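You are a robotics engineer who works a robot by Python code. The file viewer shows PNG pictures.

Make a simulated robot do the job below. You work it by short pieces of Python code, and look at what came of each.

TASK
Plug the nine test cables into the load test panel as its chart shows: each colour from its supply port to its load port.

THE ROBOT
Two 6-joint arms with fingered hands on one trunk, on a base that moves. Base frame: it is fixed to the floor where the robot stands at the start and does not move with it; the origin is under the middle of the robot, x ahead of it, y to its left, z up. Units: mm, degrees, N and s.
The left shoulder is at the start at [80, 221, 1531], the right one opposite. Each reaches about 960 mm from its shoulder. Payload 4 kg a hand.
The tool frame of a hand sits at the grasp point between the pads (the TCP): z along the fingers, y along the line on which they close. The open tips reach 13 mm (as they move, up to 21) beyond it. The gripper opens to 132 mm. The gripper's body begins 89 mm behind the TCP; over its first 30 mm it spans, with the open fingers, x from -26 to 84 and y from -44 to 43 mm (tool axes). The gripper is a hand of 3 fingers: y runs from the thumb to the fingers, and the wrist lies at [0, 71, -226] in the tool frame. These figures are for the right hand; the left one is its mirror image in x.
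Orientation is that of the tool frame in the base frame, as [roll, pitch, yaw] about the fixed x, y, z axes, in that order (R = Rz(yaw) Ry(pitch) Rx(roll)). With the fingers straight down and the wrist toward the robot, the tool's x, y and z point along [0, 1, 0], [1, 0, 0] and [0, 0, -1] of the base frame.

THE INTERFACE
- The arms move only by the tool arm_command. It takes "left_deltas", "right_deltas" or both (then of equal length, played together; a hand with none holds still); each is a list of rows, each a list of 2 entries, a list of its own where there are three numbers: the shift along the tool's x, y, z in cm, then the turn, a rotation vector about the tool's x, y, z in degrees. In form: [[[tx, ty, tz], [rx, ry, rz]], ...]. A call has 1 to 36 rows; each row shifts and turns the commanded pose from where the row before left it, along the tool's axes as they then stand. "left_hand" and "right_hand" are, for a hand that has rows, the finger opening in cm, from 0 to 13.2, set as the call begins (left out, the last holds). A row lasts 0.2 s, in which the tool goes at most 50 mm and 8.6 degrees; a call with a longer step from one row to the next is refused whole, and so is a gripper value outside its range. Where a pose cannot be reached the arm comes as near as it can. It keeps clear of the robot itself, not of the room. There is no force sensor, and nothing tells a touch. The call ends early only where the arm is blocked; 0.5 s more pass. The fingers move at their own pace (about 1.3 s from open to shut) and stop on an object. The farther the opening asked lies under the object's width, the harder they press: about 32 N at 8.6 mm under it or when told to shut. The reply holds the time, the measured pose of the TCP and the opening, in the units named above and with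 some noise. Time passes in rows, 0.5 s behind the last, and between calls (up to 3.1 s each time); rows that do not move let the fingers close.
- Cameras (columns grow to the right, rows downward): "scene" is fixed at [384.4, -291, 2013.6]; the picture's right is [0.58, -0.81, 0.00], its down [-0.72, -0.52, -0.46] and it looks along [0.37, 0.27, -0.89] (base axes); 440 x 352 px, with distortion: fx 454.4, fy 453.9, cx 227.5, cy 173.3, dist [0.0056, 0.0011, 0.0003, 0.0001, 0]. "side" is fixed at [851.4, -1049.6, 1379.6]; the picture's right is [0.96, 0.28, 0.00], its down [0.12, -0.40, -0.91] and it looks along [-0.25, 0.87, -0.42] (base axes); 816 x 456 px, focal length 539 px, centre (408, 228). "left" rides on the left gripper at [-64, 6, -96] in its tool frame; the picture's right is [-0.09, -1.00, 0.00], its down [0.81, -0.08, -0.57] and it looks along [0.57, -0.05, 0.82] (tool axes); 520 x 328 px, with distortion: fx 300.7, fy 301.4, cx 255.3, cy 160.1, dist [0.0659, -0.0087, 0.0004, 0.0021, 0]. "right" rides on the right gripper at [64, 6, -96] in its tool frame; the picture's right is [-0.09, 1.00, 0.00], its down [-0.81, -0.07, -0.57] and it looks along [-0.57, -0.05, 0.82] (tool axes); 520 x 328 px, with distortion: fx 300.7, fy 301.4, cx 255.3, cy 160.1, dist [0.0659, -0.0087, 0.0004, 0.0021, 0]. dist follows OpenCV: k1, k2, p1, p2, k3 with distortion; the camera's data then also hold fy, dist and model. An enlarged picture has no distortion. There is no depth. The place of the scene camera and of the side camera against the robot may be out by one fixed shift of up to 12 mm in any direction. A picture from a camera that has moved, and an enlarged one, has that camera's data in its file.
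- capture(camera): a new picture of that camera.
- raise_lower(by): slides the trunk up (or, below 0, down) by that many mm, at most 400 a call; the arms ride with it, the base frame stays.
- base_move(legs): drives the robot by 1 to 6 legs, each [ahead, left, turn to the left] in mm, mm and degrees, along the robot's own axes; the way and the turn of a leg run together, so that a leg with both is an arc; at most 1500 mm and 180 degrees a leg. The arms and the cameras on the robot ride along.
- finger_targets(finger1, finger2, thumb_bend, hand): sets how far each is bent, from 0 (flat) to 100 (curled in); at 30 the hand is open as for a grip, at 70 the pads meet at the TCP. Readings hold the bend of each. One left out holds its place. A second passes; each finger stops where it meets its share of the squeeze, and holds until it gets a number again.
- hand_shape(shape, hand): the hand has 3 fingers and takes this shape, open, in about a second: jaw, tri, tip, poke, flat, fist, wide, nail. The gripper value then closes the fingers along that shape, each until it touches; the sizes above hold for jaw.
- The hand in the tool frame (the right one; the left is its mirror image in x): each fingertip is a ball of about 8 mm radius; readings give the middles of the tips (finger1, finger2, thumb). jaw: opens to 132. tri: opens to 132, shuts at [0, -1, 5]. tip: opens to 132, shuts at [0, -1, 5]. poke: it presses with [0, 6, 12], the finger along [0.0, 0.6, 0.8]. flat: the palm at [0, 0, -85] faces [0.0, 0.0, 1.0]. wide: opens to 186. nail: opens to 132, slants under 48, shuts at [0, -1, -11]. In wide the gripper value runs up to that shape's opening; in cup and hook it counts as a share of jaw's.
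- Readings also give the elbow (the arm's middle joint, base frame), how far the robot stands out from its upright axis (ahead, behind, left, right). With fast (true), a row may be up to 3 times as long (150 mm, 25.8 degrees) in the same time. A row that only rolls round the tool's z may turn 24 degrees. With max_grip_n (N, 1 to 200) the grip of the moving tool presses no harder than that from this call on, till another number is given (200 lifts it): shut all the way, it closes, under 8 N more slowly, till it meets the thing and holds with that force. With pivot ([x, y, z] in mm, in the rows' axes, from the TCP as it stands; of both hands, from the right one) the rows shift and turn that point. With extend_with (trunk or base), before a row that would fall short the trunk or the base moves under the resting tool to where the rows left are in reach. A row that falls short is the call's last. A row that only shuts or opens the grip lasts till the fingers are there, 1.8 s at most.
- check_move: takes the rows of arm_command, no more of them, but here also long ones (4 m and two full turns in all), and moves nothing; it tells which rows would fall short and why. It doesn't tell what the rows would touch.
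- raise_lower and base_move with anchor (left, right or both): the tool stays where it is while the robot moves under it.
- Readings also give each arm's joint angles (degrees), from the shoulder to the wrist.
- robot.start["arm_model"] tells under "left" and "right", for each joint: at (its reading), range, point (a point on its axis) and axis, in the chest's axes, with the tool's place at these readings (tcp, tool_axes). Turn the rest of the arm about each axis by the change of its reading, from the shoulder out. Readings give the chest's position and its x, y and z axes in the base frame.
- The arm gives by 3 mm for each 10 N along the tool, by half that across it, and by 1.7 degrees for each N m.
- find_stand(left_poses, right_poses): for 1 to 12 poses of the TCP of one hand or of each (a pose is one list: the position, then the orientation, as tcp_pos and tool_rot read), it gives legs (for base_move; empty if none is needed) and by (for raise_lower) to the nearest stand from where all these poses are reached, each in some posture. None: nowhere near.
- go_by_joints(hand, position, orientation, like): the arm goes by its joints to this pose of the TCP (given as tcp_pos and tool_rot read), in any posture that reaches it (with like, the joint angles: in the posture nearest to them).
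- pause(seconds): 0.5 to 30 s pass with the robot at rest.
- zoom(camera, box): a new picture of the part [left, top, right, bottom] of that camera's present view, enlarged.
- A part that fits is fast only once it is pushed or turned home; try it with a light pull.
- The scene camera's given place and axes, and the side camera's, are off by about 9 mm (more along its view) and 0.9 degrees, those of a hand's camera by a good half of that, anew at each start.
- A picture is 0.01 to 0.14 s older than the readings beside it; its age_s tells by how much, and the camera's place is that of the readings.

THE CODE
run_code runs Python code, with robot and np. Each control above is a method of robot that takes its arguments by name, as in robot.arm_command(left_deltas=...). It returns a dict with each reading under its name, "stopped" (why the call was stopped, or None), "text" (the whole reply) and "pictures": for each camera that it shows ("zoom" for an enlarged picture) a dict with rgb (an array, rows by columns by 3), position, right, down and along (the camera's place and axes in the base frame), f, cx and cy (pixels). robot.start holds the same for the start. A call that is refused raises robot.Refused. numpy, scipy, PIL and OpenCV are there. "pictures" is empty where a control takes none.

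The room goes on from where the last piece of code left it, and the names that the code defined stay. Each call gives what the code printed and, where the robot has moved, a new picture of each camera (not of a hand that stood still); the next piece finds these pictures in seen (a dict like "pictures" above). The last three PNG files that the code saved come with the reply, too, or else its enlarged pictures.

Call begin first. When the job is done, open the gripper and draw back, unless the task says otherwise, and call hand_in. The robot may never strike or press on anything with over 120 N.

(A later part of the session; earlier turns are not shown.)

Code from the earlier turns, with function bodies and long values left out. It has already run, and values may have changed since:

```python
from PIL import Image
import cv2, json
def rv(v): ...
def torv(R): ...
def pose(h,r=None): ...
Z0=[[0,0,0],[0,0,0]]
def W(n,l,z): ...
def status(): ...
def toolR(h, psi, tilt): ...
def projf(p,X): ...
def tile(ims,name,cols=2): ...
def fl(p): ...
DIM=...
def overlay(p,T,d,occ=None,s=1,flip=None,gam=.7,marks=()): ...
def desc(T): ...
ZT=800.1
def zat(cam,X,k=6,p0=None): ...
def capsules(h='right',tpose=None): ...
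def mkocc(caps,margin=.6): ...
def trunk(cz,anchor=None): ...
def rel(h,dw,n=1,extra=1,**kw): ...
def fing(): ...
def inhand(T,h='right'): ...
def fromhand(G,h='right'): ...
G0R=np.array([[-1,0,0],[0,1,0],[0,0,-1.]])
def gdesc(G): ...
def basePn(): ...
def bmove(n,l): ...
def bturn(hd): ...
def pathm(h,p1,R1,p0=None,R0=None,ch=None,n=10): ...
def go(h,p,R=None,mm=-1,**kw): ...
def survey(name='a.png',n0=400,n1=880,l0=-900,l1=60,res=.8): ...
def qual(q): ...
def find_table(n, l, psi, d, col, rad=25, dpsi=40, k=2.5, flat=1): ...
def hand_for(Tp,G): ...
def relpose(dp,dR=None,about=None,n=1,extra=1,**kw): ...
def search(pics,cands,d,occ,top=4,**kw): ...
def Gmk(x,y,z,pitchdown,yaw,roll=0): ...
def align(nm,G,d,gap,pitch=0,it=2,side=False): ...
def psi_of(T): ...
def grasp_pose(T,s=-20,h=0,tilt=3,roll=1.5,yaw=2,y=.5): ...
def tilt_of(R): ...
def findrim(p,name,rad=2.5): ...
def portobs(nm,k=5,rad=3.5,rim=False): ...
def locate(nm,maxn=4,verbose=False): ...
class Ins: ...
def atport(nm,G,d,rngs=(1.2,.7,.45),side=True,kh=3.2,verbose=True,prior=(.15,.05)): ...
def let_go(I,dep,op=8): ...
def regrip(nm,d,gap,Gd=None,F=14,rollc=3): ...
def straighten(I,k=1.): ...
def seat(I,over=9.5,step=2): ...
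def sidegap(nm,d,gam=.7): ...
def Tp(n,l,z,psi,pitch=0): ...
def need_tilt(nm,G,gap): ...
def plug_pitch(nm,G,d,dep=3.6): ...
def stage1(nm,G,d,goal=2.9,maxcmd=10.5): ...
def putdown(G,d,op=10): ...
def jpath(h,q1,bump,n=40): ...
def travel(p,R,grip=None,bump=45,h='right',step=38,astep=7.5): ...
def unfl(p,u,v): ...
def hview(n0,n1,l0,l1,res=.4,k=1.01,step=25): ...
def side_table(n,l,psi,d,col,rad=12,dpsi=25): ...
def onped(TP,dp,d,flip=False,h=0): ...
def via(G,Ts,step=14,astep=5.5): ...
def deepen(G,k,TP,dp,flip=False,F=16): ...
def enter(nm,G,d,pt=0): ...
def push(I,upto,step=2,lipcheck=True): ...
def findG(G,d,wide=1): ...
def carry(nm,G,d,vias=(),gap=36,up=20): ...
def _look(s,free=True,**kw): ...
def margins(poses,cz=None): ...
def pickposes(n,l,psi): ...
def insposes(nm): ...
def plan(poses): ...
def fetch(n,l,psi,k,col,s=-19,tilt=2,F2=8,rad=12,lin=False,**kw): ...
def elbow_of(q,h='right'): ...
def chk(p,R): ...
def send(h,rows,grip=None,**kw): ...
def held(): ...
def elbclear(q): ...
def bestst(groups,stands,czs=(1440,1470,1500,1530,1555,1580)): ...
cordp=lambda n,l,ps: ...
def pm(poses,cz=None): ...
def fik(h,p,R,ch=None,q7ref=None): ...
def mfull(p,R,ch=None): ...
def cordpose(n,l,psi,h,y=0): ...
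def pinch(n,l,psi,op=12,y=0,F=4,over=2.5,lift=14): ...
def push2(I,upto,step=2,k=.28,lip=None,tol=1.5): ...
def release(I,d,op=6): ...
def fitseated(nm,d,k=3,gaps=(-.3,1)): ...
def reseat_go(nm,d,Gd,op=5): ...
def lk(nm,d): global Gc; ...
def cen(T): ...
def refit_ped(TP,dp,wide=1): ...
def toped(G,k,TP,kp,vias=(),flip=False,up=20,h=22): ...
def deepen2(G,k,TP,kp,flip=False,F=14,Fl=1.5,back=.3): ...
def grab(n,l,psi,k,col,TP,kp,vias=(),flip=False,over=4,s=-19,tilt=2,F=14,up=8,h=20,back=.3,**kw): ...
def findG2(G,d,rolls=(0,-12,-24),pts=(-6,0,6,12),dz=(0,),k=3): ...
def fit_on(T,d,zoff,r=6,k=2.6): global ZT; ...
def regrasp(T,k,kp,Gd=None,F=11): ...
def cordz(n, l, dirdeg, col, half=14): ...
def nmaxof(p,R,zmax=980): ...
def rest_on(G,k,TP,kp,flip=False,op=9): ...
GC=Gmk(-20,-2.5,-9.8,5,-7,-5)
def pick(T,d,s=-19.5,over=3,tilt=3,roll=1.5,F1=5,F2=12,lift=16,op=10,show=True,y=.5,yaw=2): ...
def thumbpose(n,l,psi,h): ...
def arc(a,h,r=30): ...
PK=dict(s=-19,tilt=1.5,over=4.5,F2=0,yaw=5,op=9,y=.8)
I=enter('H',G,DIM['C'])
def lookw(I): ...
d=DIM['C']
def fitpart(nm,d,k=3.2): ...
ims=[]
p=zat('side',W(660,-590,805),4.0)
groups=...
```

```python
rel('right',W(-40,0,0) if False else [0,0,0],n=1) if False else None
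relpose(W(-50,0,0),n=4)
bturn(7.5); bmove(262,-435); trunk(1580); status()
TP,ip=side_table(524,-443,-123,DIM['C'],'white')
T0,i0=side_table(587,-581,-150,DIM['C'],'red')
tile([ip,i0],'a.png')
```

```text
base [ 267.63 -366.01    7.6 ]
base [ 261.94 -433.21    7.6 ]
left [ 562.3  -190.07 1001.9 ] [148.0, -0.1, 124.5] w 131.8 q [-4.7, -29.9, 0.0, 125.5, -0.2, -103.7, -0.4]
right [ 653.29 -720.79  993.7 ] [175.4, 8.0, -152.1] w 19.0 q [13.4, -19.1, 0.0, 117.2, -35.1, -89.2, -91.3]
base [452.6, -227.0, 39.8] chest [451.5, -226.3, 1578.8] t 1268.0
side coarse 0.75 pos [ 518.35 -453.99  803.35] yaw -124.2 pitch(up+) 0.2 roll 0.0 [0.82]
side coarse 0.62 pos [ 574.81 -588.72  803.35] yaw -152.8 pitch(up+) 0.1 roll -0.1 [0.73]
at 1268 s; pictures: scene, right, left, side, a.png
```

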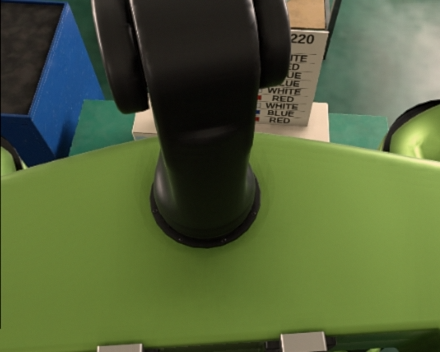

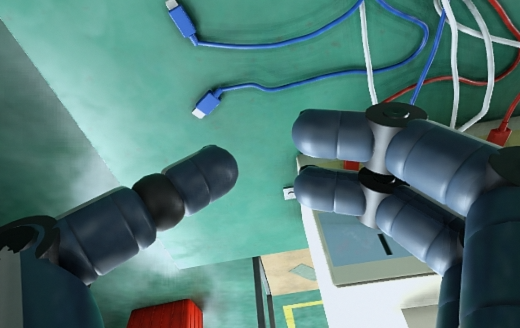

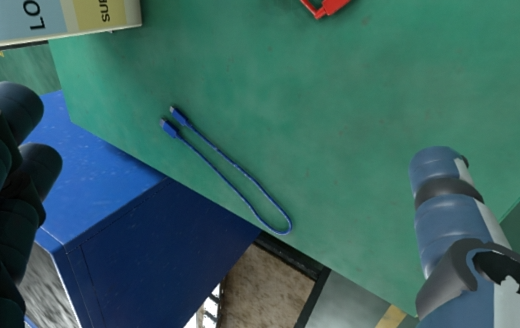

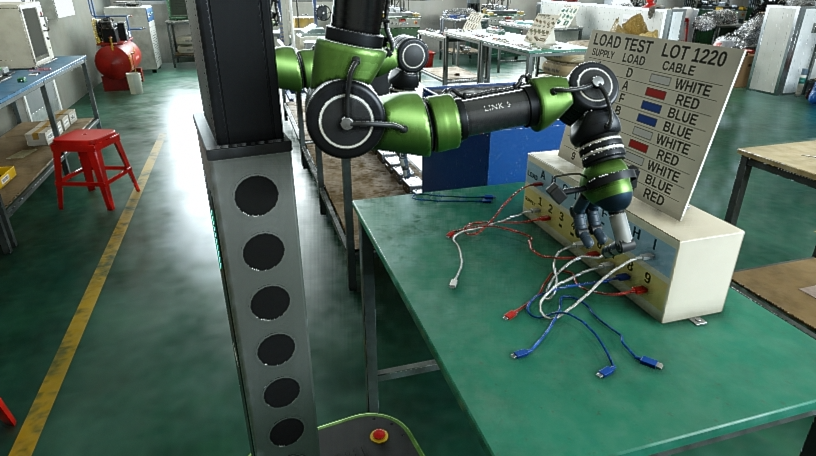

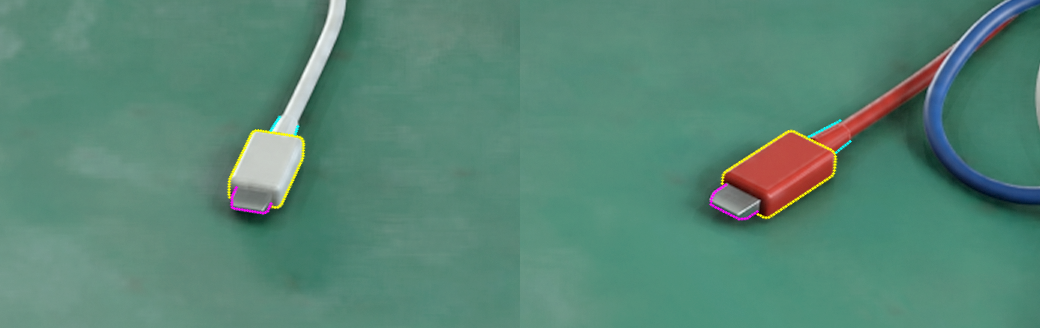

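```python
d=DIM['C']
p,R=grasp_pose(T0,-24,42,0,0); travel(p,R,grip=d['W']+14)
T,i0=find_table(586,-583,-152,d,'red',12)
pg,Rg=grasp_pose(T,-19,0,1.5,1.5,5,.8)
pc=zat('right',T[0]+T[1]@[-22,0,0],1.8)
im=pc['rgb'].copy()
for c in ([12,20,0],[-12,20,0],[0,-20,0],[12,35,0],[-12,35,0]):
    X=pg+Rg@np.array(c,float); X[2]=ZT+3
    th_=np.linspace(0,2*np.pi,40); uv=projf(pc,X+8*np.c_[np.cos(th_),np.sin(th_),0*th_])
    for u in uv: cv2.circle(im,(int(u[0]),int(u[1])),1,(255,255,0),-1)
tile([i0,im[::-1,::-1]],'a.png')
```

```text
coarse 0.86 pos [ 574.6  -587.13  803.37] yaw -153.0 pitch(up+) -0.0 roll -0.0 [1.0]
at 1278 s; pictures: scene, right, side, a.png
```

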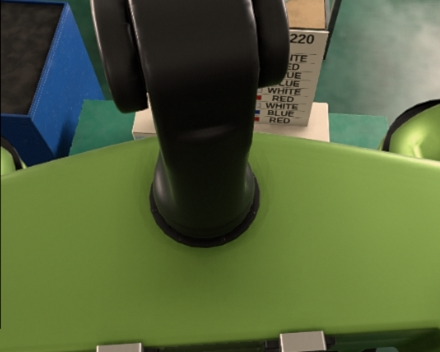

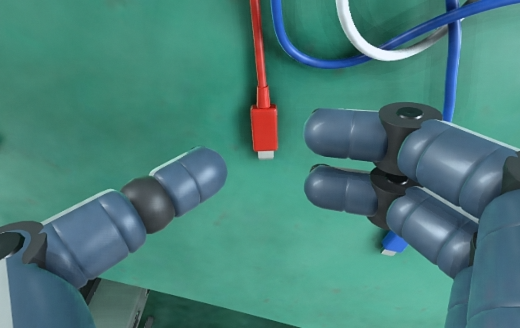

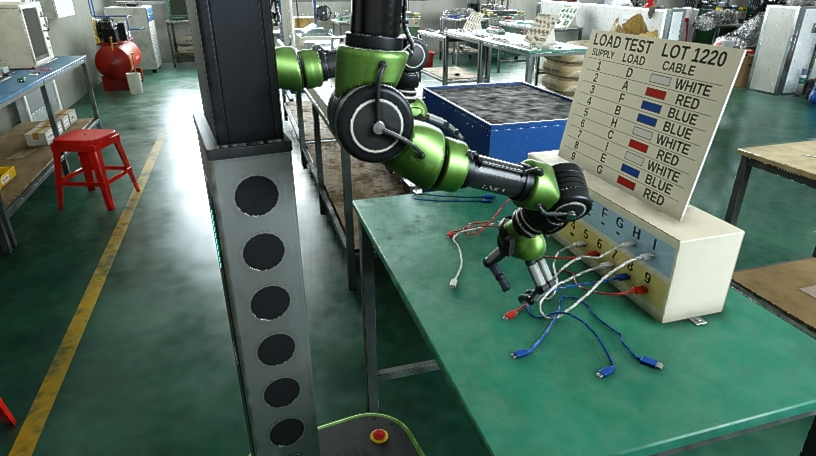

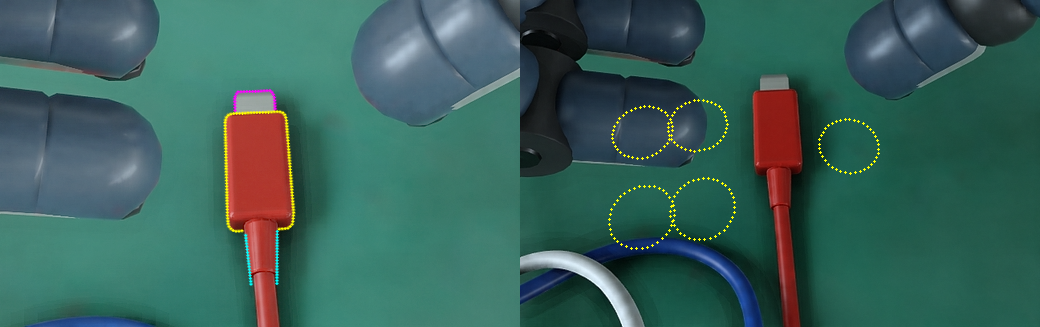

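```python
T,G,ims=pick(T,d,**PK)
ims=ims[-1:]
if held():
    via(G,[onped(TP,d,d,False,h=12)],step=12,astep=4); send('right',[Z0])
    G,q,i1=findG(G,d); TP2,ip=refit_ped(TP,d); ims+=[i1,ip]
tile(ims,'a.png')
```

```text
down [ 591.06 -579.96  797.2 ] inhand [-18.98  -2.1   -5.41] rot(roll,pitch,yaw in plug axes) [ 1.52  1.57 -4.93] [0.86]
w 7.7 tips [[12.0, 10.2, -11.5], [-11.9, 10.4, -11.1], [-0.5, -12.8, -12.4]]
inhand [-19.69  -3.67  -4.45] rot(roll,pitch,yaw in plug axes) [ 2.    0.56 -8.24] [0.97] w 6.4 tips [[12.0, 10.2, -11.5], [-12.0, 10.4, -10.5], [-0.3, -13.0, -12.1]]
HELD
inhand [-20.01  -3.84  -4.02] rot(roll,pitch,yaw in plug axes) [ 1.48 -0.05 -8.98] [0.97] w 6.4 tips [[12.0, 10.2, -11.5], [-12.0, 10.4, -10.5], [-0.3, -13.0, -12.1]]
ped pos [ 518.18 -454.07  803.35] yaw -124.3 pitch(up+) 0.1 roll -0.0 moved [ 0.2 -0.1 -0. ] [0.93] (36, 37)
at 1289 s; pictures: scene, right, side, a.png
```

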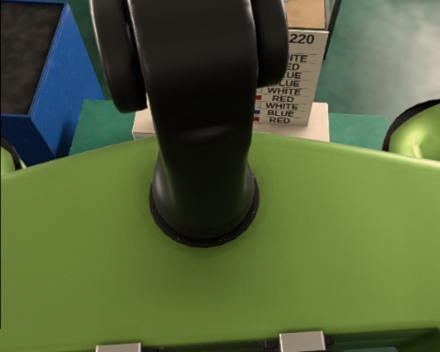

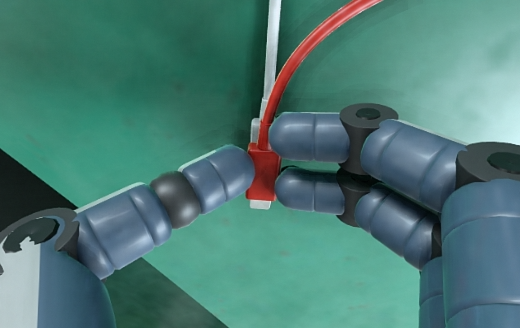

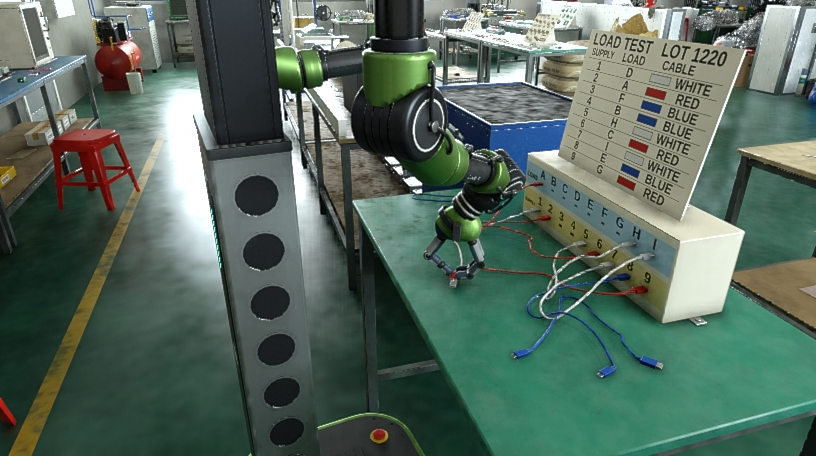

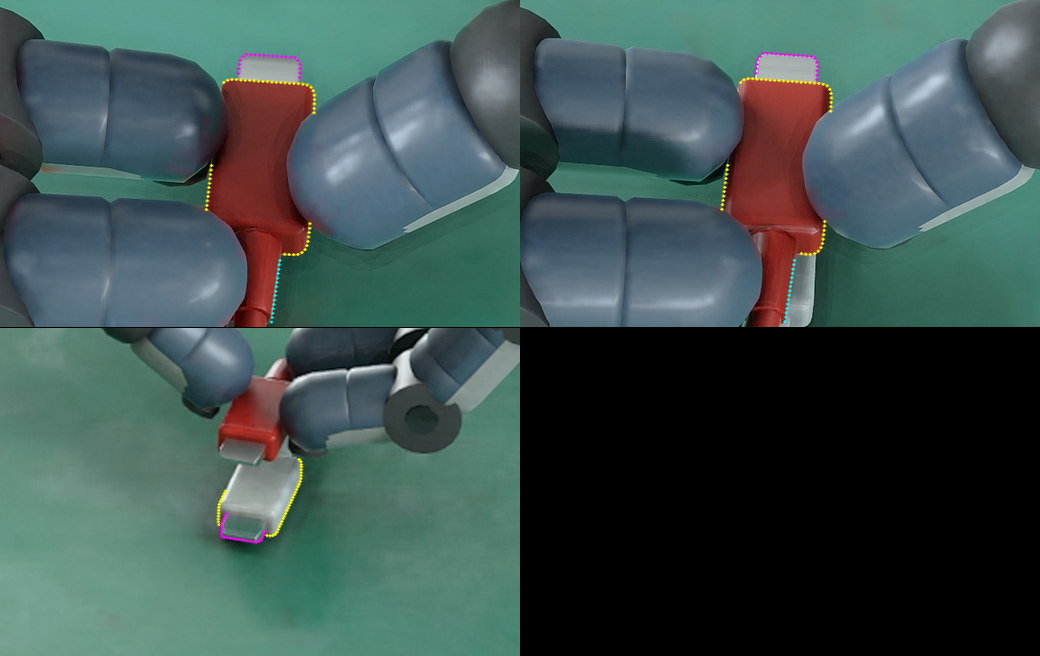

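```python
T,q,ims=rest_on(G,'C',TP2,'C',False,op=3)
if q>.7 and abs(inhand(T)[0][0]+19.5)<4 and abs(torv(G0R.T@inhand(T)[1])[2])<20:
    G2,q,i2=regrasp(T,'C','C',GC); ims+=[i2[0],i2[-1]]
tile(ims,'a.png')
```

```text
on ped pos [ 521.42 -447.85  809.83] yaw -125.3 pitch(up+) -0.2 roll 0.0 [0.45] inhand [-13.6   -2.43  -4.6 ] rot(roll,pitch,yaw in plug axes) [ 1.29 -0.24 -9.85]
at 1293 s; pictures: scene, right, side, a.png
```

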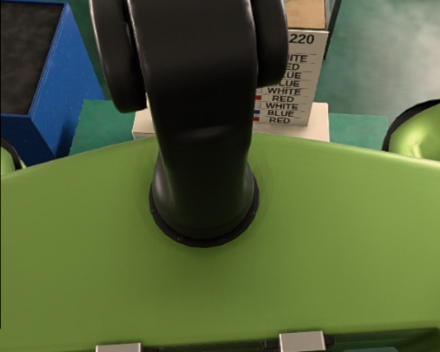

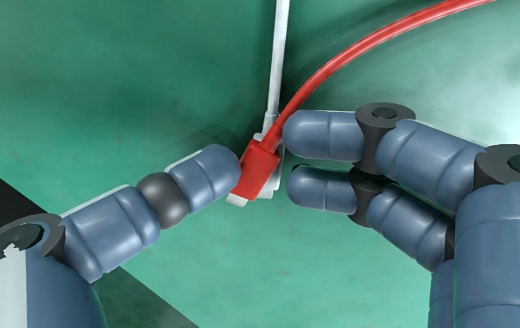

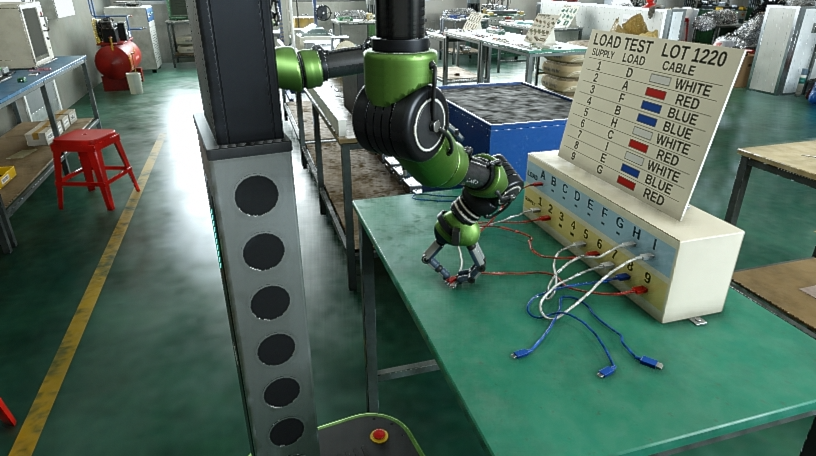

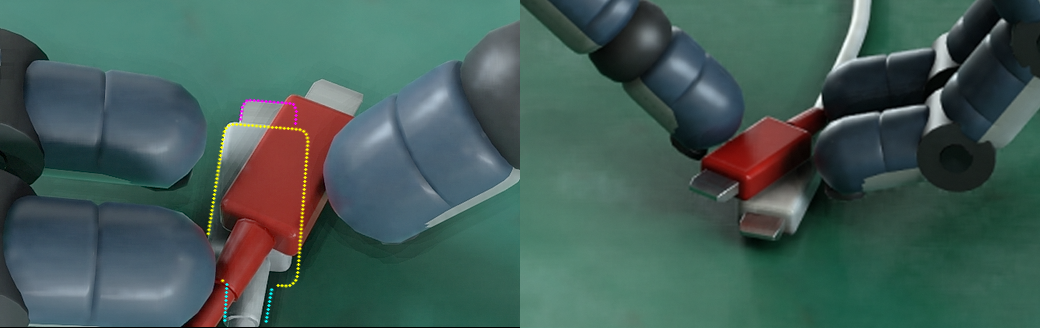

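```python
Tq=onped(TP2,d,d,False,0); c=Tq[0]+Tq[1]@[-11,-3,0]; Rq=Tq[1]@rv([0,0,-20]); T,q,i0=fit_on((c+Rq@[12,0,0],Rq),d,d['H'],r=4.5)
tp,tR=pose('right'); print('centre in hand',tR.T@(T[0]+T[1]@[-12,0,0]-tp), 'ped centre in hand', tR.T@(TP2[0]+TP2[1]@[-12,0,0]-tp), fing())
tile([i0],'a.png')
```

```text
on ped pos [ 511.38 -446.8   809.75] yaw -146.6 pitch(up+) -0.2 roll 0.0 [0.92] inhand [-16.97 -11.94  -4.35] rot(roll,pitch,yaw in plug axes) [  1.39   0.06 -31.1 ]
centre in hand [-6.7  -5.74 -4.44] ped centre in hand [-8.8 -0.7  1.9] w 14.0 tips [[12.3, 14.0, -10.3], [-12.1, 14.7, -9.2], [0.1, -17.9, -11.1]]
at 1293 s; pictures: a.png
```

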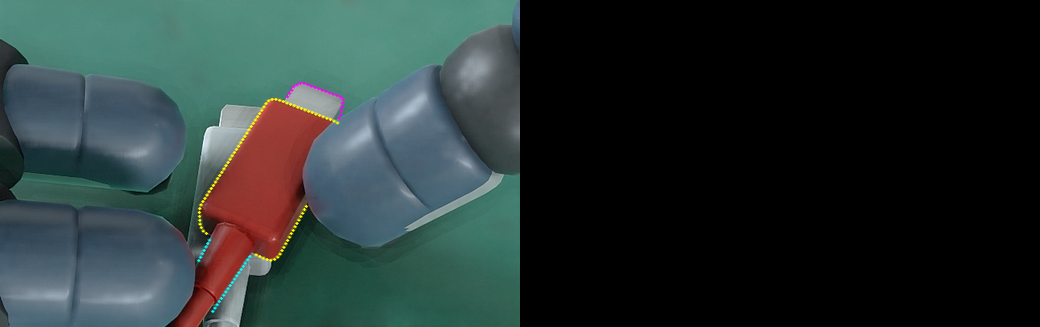

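```python
send('right',[Z0]*3,grip=12.2,max_grip_n=1.5)
relpose(pose('right')[1]@np.array([0,2.,0]),n=2)
Tq=onped(TP2,d,d,False,0); c=Tq[0]+Tq[1]@[-11,0,0]; Rq=Tq[1]@rv([0,0,-8]); T,q,i0=fit_on((c+Rq@[12,0,0],Rq),d,d['H'],r=4.5)
tp,tR=pose('right'); print('centre in hand',tR.T@(T[0]+T[1]@[-12,0,0]-tp), 'ped centre in hand', tR.T@(TP2[0]+TP2[1]@[-12,0,0]-tp), fing())
tile([i0,zat('side',Tq[0]+Tq[1]@[-12,0,0],10)['rgb'][64:392,148:668]],'a.png')
```

```text
on ped pos [ 513.05 -450.91  809.92] yaw -141.7 pitch(up+) 0.5 roll 0.1 [0.83] inhand [-20.26  -9.59  -3.3 ] rot(roll,pitch,yaw in plug axes) [  1.26  -0.69 -26.22]
centre in hand [-9.5  -4.28 -3.22] ped centre in hand [-9.11 -1.61  3.22] w 12.6 tips [[12.0, 14.3, -10.0], [-11.6, 14.4, -10.5], [-0.7, -14.9, -12.2]]
at 1294 s; pictures: scene, side, a.png
```

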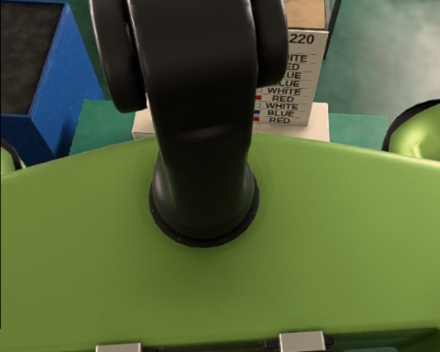

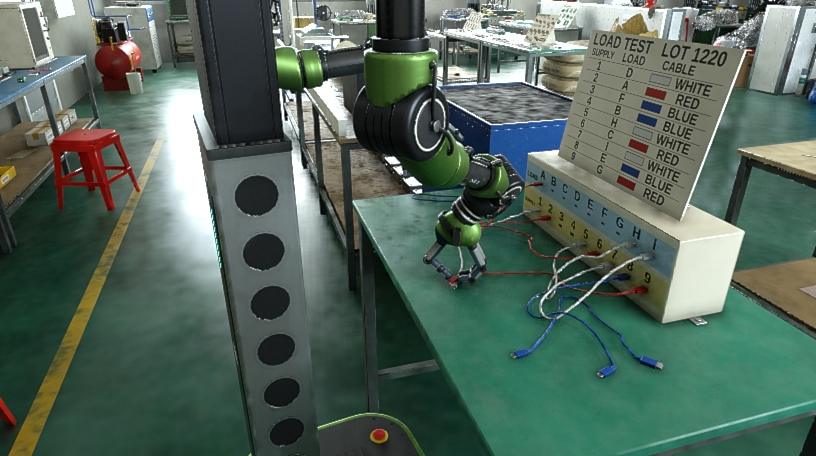

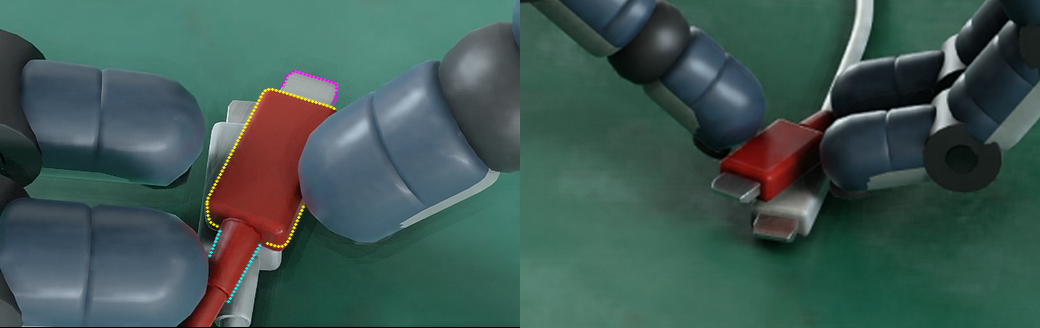

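```python
Gd=Gmk(-19.8,-3.2,-9.8,5,-9,-5)
go('right',*hand_for(Tq,Gd),step=1.5,astep=1.5); send('right',[Z0])
c=Tq[0]+Tq[1]@[-11,0,0]; Rq=Tq[1]@rv([0,0,-8]); T,q,i0=fit_on((c+Rq@[12,0,0],Rq),d,d['H'],r=4.5)
tp,tR=pose('right'); print('centre in hand',tR.T@(T[0]+T[1]@[-12,0,0]-tp), 'ped centre in hand', tR.T@(TP2[0]+TP2[1]@[-12,0,0]-tp), fing())
tile([i0,zat('side',Tq[0]+Tq[1]@[-12,0,0],10)['rgb'][64:392,148:668]],'a.png')
```

```text
on ped pos [ 516.64 -457.39  809.83] yaw -128.6 pitch(up+) 0.0 roll 0.1 [0.5] inhand [-23.47  -4.46  -9.13] rot(roll,pitch,yaw in plug axes) [ -4.72   5.08 -13.22]
centre in hand [-11.83  -1.68 -10.07] ped centre in hand [-7.39 -3.04 -4.07] w 12.8 tips [[12.2, 13.8, -9.8], [-11.6, 14.4, -10.5], [0.0, -14.8, -13.4]]
at 1297 s; pictures: scene, right, side, a.png
```

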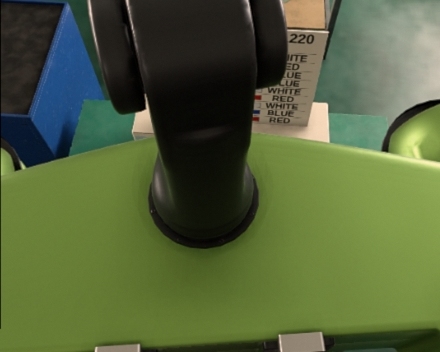

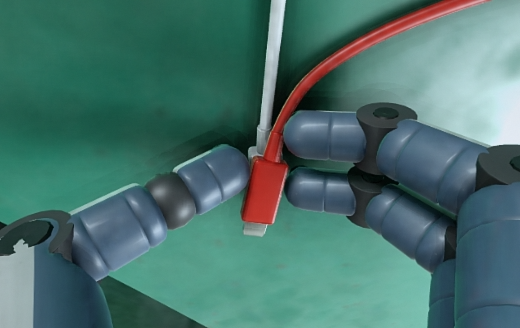

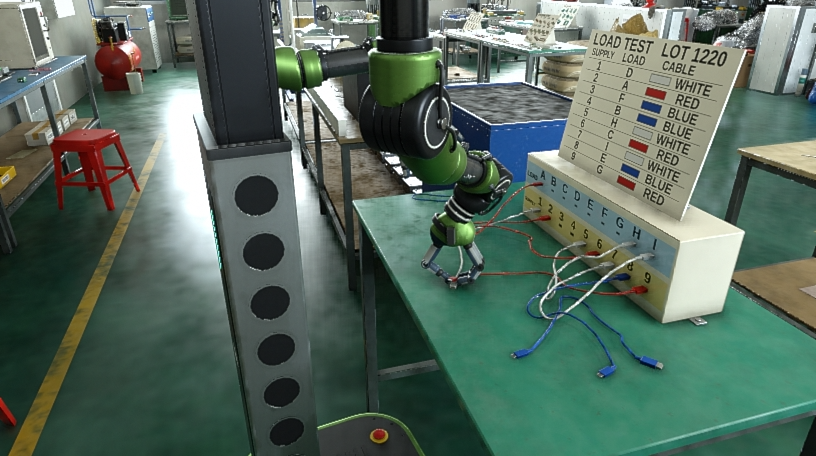

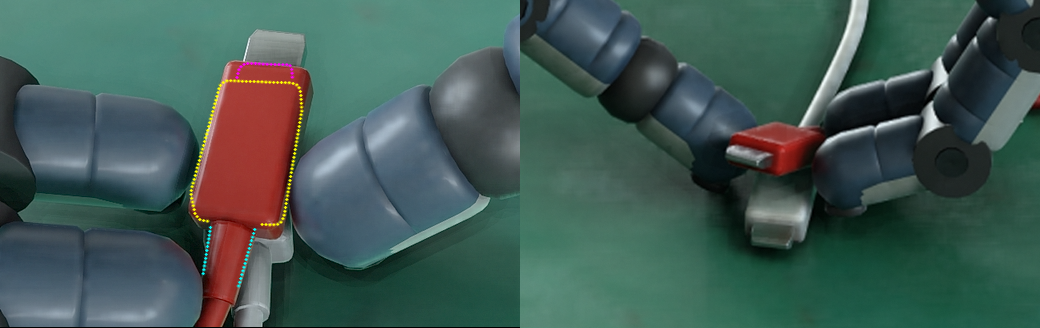

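```python
def fitfree(Tc,d,pts=(0,8,16,24),yaws=(-10,0),rolls=(-10,0,10),dz=(0,2,4),dx=(-2,0,2),side=True):
    X=Tc[0]+Tc[1]@[-12,0,0]; pc=zat('right',X,2.6); ps=zat('side',X,11); oc=mkocc(capsules()); c=[]
    for pt in pts:
        for y in yaws:
            for r_ in rolls:
                R=Tc[1]@rv([0,0,y])@rv([0,-pt,0])@rv([r_,0,0])
                for z in dz:
                    for x in dx:
                        for yy in (-1.5,0,1.5): c.append((X+Tc[1]@[x,yy,z]+R@[12,0,0],R))
    T,_,q=search([pc],c,d,oc,top=6,prior=(.05,.02)); print('hand',desc(T),qual(q),gdesc(inhand(T))); ims=[overlay(pc,T,d,oc)]
    if side:
        T2,_,q=search([ps],c,d,oc,top=6,prior=(.05,.02)); print('side',desc(T2),qual(q),gdesc(inhand(T2))); ims.append(overlay(ps,T2,d,oc)[64:392,148:668])
    return T,ims
T,ims=fitfree(Tq,d); tile(ims,'a.png')
```

```text
hand pos [ 517.19 -452.58  817.47] yaw -135.7 pitch(up+) 20.2 roll 0.3 [0.92] inhand [-19.66  -5.44 -17.28] rot(roll,pitch,yaw in plug axes) [ -8.37 -15.2  -19.08]
side pos [ 515.03 -454.5   819.39] yaw -135.0 pitch(up+) 20.2 roll 0.3 [0.69] inhand [-22.5   -6.44 -19.  ] rot(roll,pitch,yaw in plug axes) [ -8.19 -15.15 -18.39]
at 1297 s; pictures: a.png
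```

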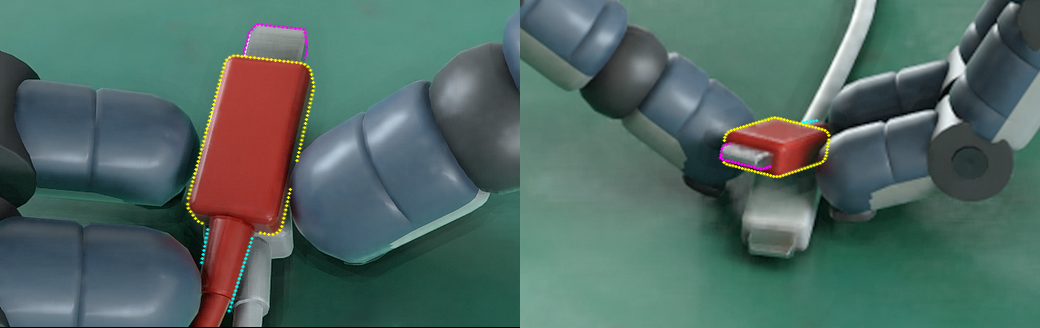

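```python
Gu=Gmk(-19.6,-3.2,-5.8,1,-9,-3)
go('right',*hand_for(Tq,Gu),step=1.5,astep=1.5); send('right',[Z0])
T,ims=fitfree(Tq,d,pts=(0,6,12,18),yaws=(-16,-8),rolls=(-6,0,6),dz=(0,2),side=False)
tile(ims+[zat('side',Tq[0]+Tq[1]@[-12,0,0],11)['rgb'][64:392,148:668]],'a.png')
```

```text
hand pos [ 513.43 -453.55  814.23] yaw -136.8 pitch(up+) 7.2 roll -9.0 [0.96] inhand [-20.43  -7.98 -11.11] rot(roll,pitch,yaw in plug axes) [-13.71  -4.96 -21.66]
at 1299 s; pictures: scene, right, side, a.png
```

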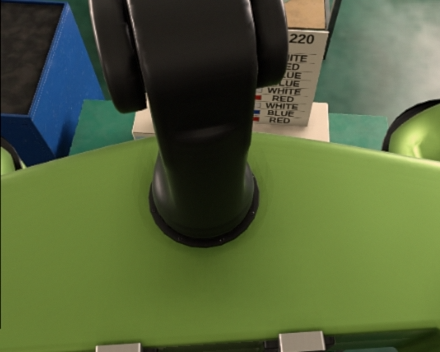

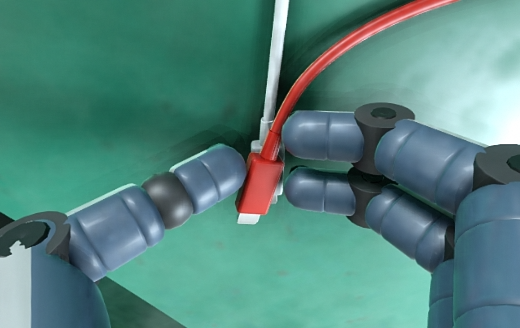

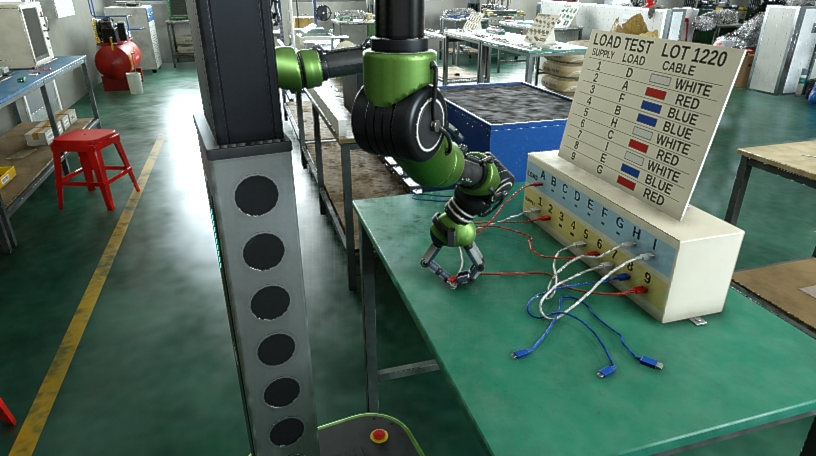

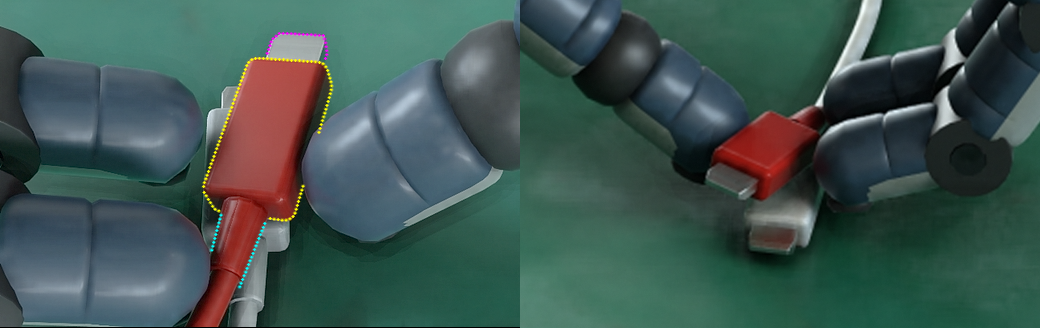

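```python
send('right',[Z0]*3,grip=0,max_grip_n=1.5)
G,q,i0=findG(Gmk(-21,-3.5,-10.5,-4,-9,-10),d)
Gd=Gmk(-20.2,-3.2,-10,5,-9,-5)
go('right',*hand_for(Tq,Gd),step=1.5,astep=1.5); send('right',[Z0])
T,ims=fitfree(Tq,d,pts=(0,6,12),yaws=(-5,0,5),rolls=(-6,0,6),dz=(0,2),side=False)
tile([i0]+ims+[zat('side',Tq[0]+Tq[1]@[-12,0,0],11)['rgb'][64:392,148:668]],'a.png')
```

```text
inhand [-22.07  -4.6  -10.48] rot(roll,pitch,yaw in plug axes) [ -9.04  -6.49 -12.81] [0.95] w 6.1 tips [[11.7, 11.8, -9.9], [-11.7, 10.7, -10.4], [-0.3, -13.2, -10.7]]
hand pos [ 516.44 -454.6   814.01] yaw -125.3 pitch(up+) 12.9 roll 1.4 [0.78] inhand [-22.92  -3.02 -12.6 ] rot(roll,pitch,yaw in plug axes) [-4.89 -7.96 -9.41]
at 1301 s; pictures: scene, right, side, a.png
```

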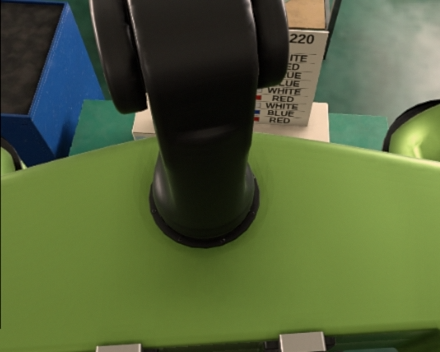

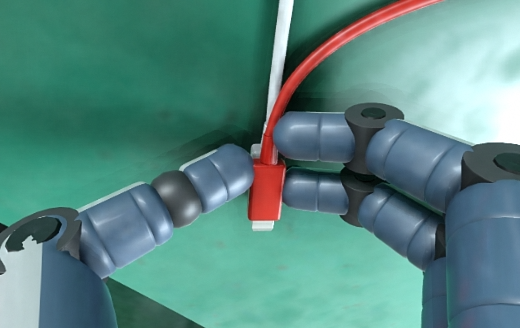

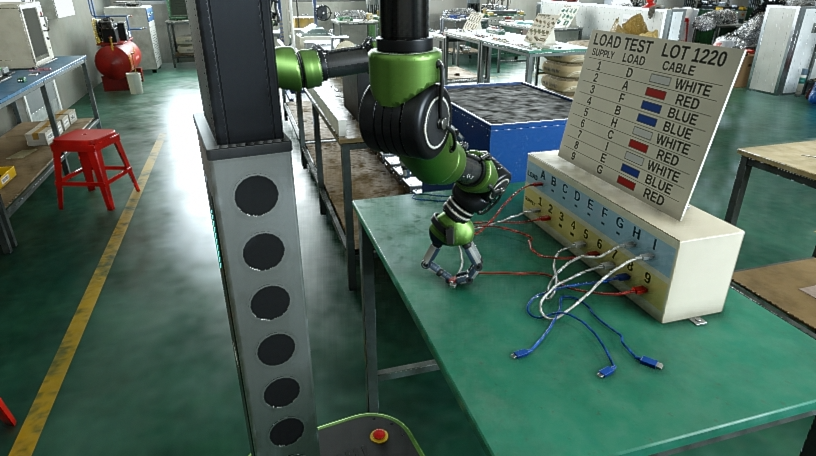

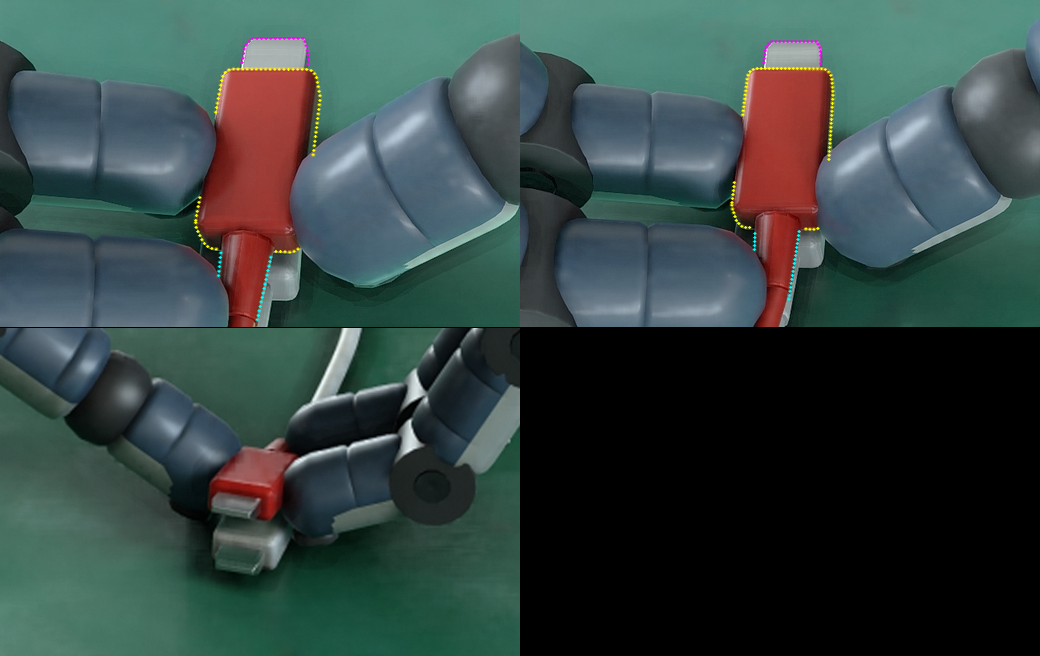

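```python
send('right',[Z0]*2,grip=0,max_grip_n=4)
rel('right',[0,0,18],n=3); G,q,i0=findG(Gmk(-22.5,-3.5,-11.5,-7,-10,-6),d)
c=Tq[0]+Tq[1]@[-12,0,0]+np.array([0,0,22.])
ims=[i0]
if q>.7:
    R0=pose('right')[1]; p0=pose('right')[0]
    Rz=rv([0,0,42]); print(pathm('right',c+Rz@(p0-c),Rz@R0))
    go('right',c+Rz@(p0-c),Rz@R0,step=8,astep=6); send('right',[Z0]); ims.append(fl(zat('right',c,1.2)))
    go('right',p0,R0,step=8,astep=6); send('right',[Z0]); ims.append(fl(zat('right',c,1.2)))
    G,q,i1=findG(G,d); ims.append(i1)
tile(ims,'a.png')
```

```text
inhand [-23.1   -3.08 -11.36] rot(roll,pitch,yaw in plug axes) [ -7.31  -9.07 -10.02] [0.77] w 5.1 tips [[12.2, 10.9, -10.9], [-12.0, 11.8, -9.7], [-0.5, -11.5, -11.0]]
(np.float64(13.742281274091155), array([ -42.56,   -4.7 ,    0.  ,   73.42,   15.15, -101.26,   33.7 ]))
inhand [-22.84  -3.01 -11.71] rot(roll,pitch,yaw in plug axes) [-7.55 -9.65 -9.91] [0.86] w 5.0 tips [[12.2, 10.9, -10.9], [-12.0, 11.8, -9.7], [-0.5, -11.5, -11.0]]
at 1308 s; pictures: scene, right, side, a.png
```

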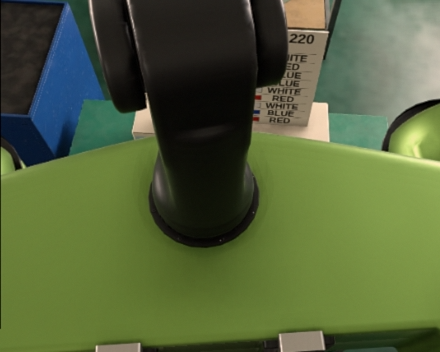

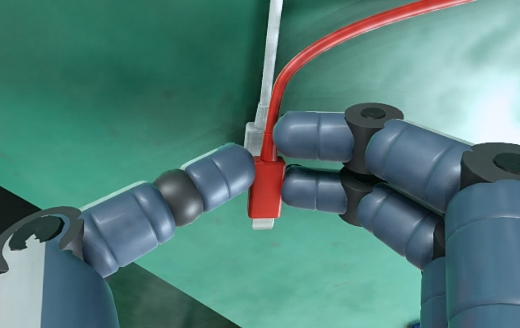

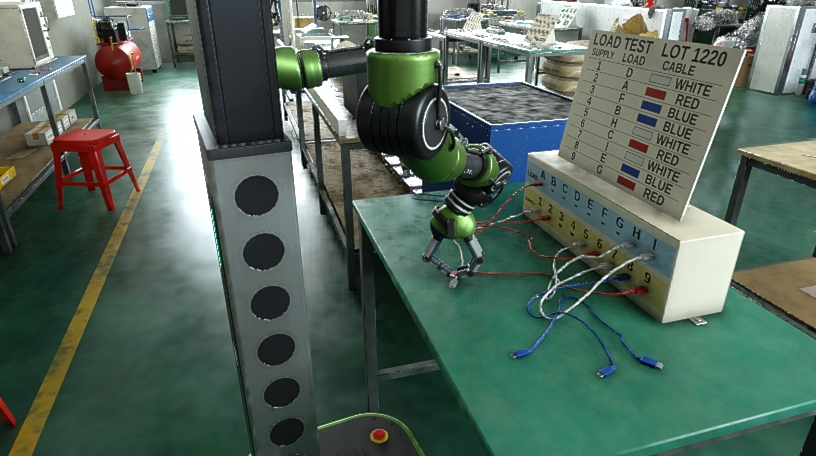

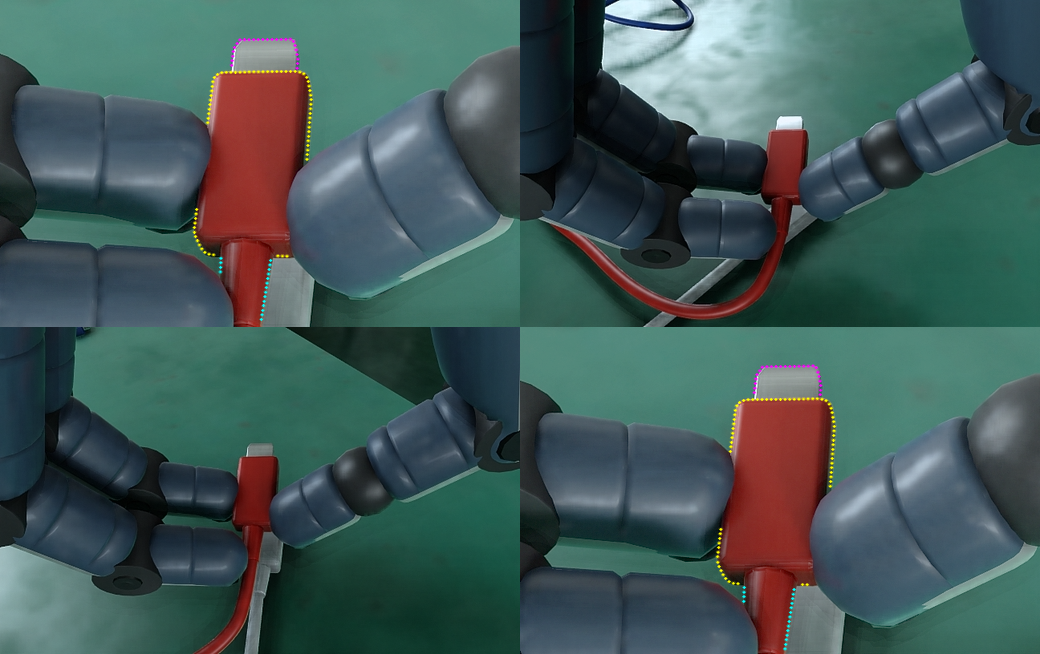

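```python
TP2,ip=refit_ped(TP2,d)
T,q,ims=rest_on(G,'C',TP2,'C',False,op=3.5)
tile(ims+[ip],'a.png')
```

```text
ped pos [ 517.71 -454.    803.35] yaw -126.4 pitch(up+) 0.1 roll 0.0 moved [ 0.2 -0.4  0. ] [0.9] (39, 40)
on ped pos [ 512.94 -448.26  809.84] yaw -144.2 pitch(up+) 0.0 roll 0.1 [0.51] inhand [-18.83 -10.03 -13.1 ] rot(roll,pitch,yaw in plug axes) [ -5.4  -10.51 -27.93]
at 1312 s; pictures: scene, right, side, a.png
```

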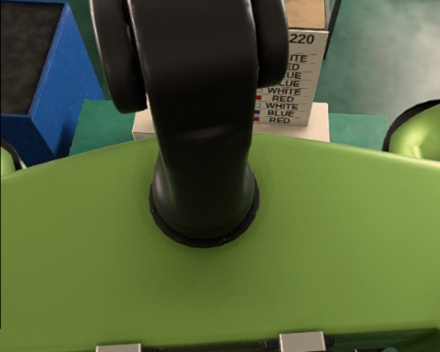

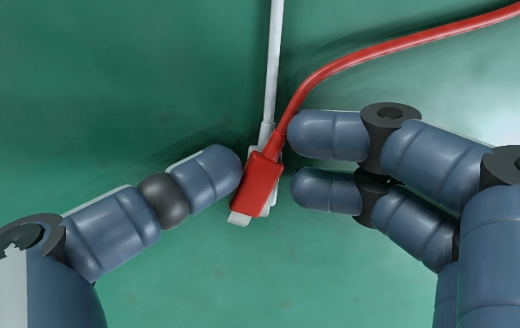

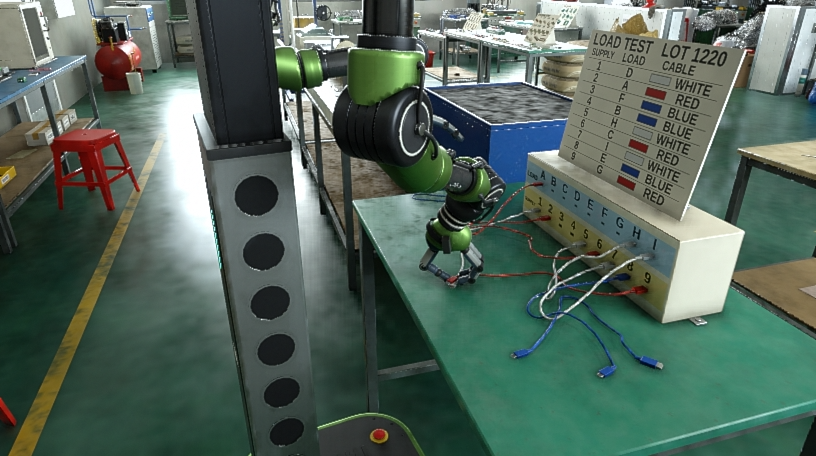

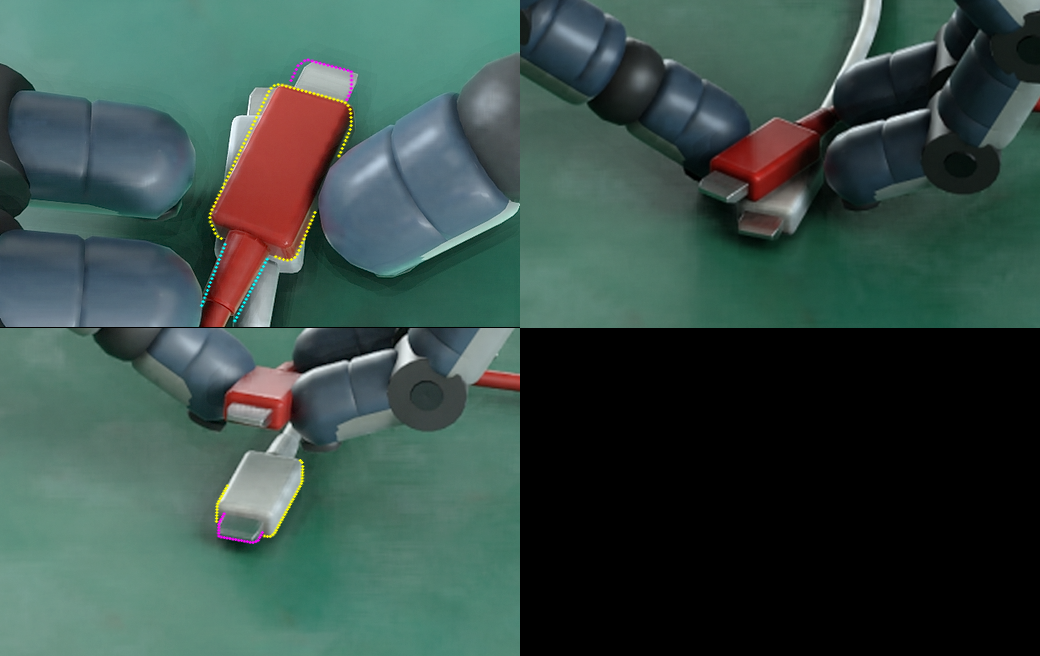

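```python
Tq=onped(TP2,d,d,False,0)
T,ims=fitfree(Tq,d,pts=(-3,0,4),yaws=(-24,-18,-12),rolls=(-6,0,6),dz=(-1,0,1.5),dx=(-2,0,2,4)); print(fing())
tp,tR=pose('right'); print('centre in hand',tR.T@(T[0]+T[1]@[-12,0,0]-tp), 'ped centre in hand', tR.T@(TP2[0]+TP2[1]@[-12,0,0]-tp))
tile(ims,'a.png')
```

```text
hand pos [ 514.18 -449.8   809.98] yaw -141.3 pitch(up+) 1.2 roll 3.7 [0.39] inhand [-19.65  -8.22 -13.12] rot(roll,pitch,yaw in plug axes) [ -2.29 -12.24 -24.61]
side pos [ 511.97 -449.63  810.84] yaw -145.7 pitch(up+) -0.1 roll 0.5 [0.93] inhand [-20.31 -10.13 -14.37] rot(roll,pitch,yaw in plug axes) [ -4.77 -10.58 -29.4 ]
w 16.0 tips [[11.7, 16.3, -11.0], [-12.1, 16.0, -11.2], [-0.4, -16.9, -11.9]]
centre in hand [ -9.01  -3.31 -10.56] ped centre in hand [-11.24  -2.12  -4.2 ]
at 1312 s; pictures: a.png
```

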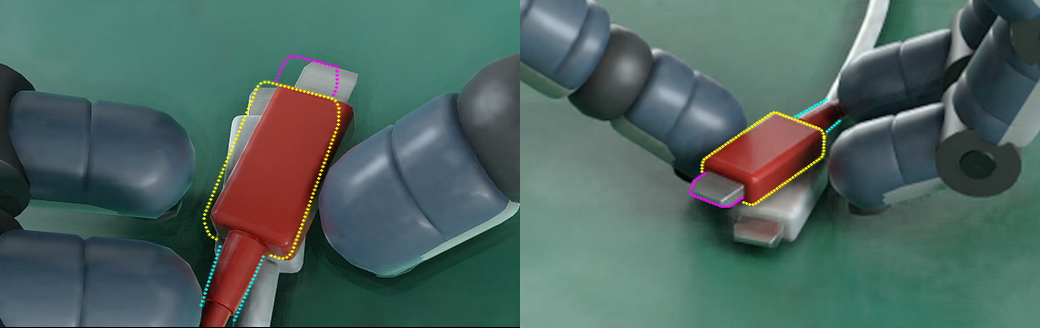

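```python
tp,tR=pose('right'); Gp=inhand(Tq); print(gdesc(Gp))
w=torv(G0R.T@Gp[1])
G1=Gmk(Gp[0][0]+1.5,Gp[0][1],Gp[0][2]+3.3,w[1]+5.5,w[2],-5)
go('right',*hand_for(Tq,G1),step=1.5,astep=1.5); send('right',[Z0])
send('right',[Z0]*3,grip=0,max_grip_n=1.5)
G,q,i0=findG(Gmk(-20.5,-3.5,-10,-4.5,-10,-5),d); print(desc(fromhand(G)))
tile([i0,zat('side',Tq[0]+Tq[1]@[-12,0,0],11)['rgb'][64:392,148:668]],'a.png')
```

```text
inhand [-21.91  -3.23 -12.66] rot(roll,pitch,yaw in plug axes) [ -6.94  -9.39 -10.17]
inhand [-24.26  -4.37  -9.42] rot(roll,pitch,yaw in plug axes) [ -5.69  -9.2  -11.83] [0.8] w 5.9 tips [[12.4, 11.3, -9.9], [-12.4, 12.6, -10.7], [0.8, -13.1, -12.1]]
pos [ 514.83 -457.78  810.91] yaw -128.2 pitch(up+) 4.8 roll -0.3
at 1315 s; pictures: scene, right, side, a.png
```

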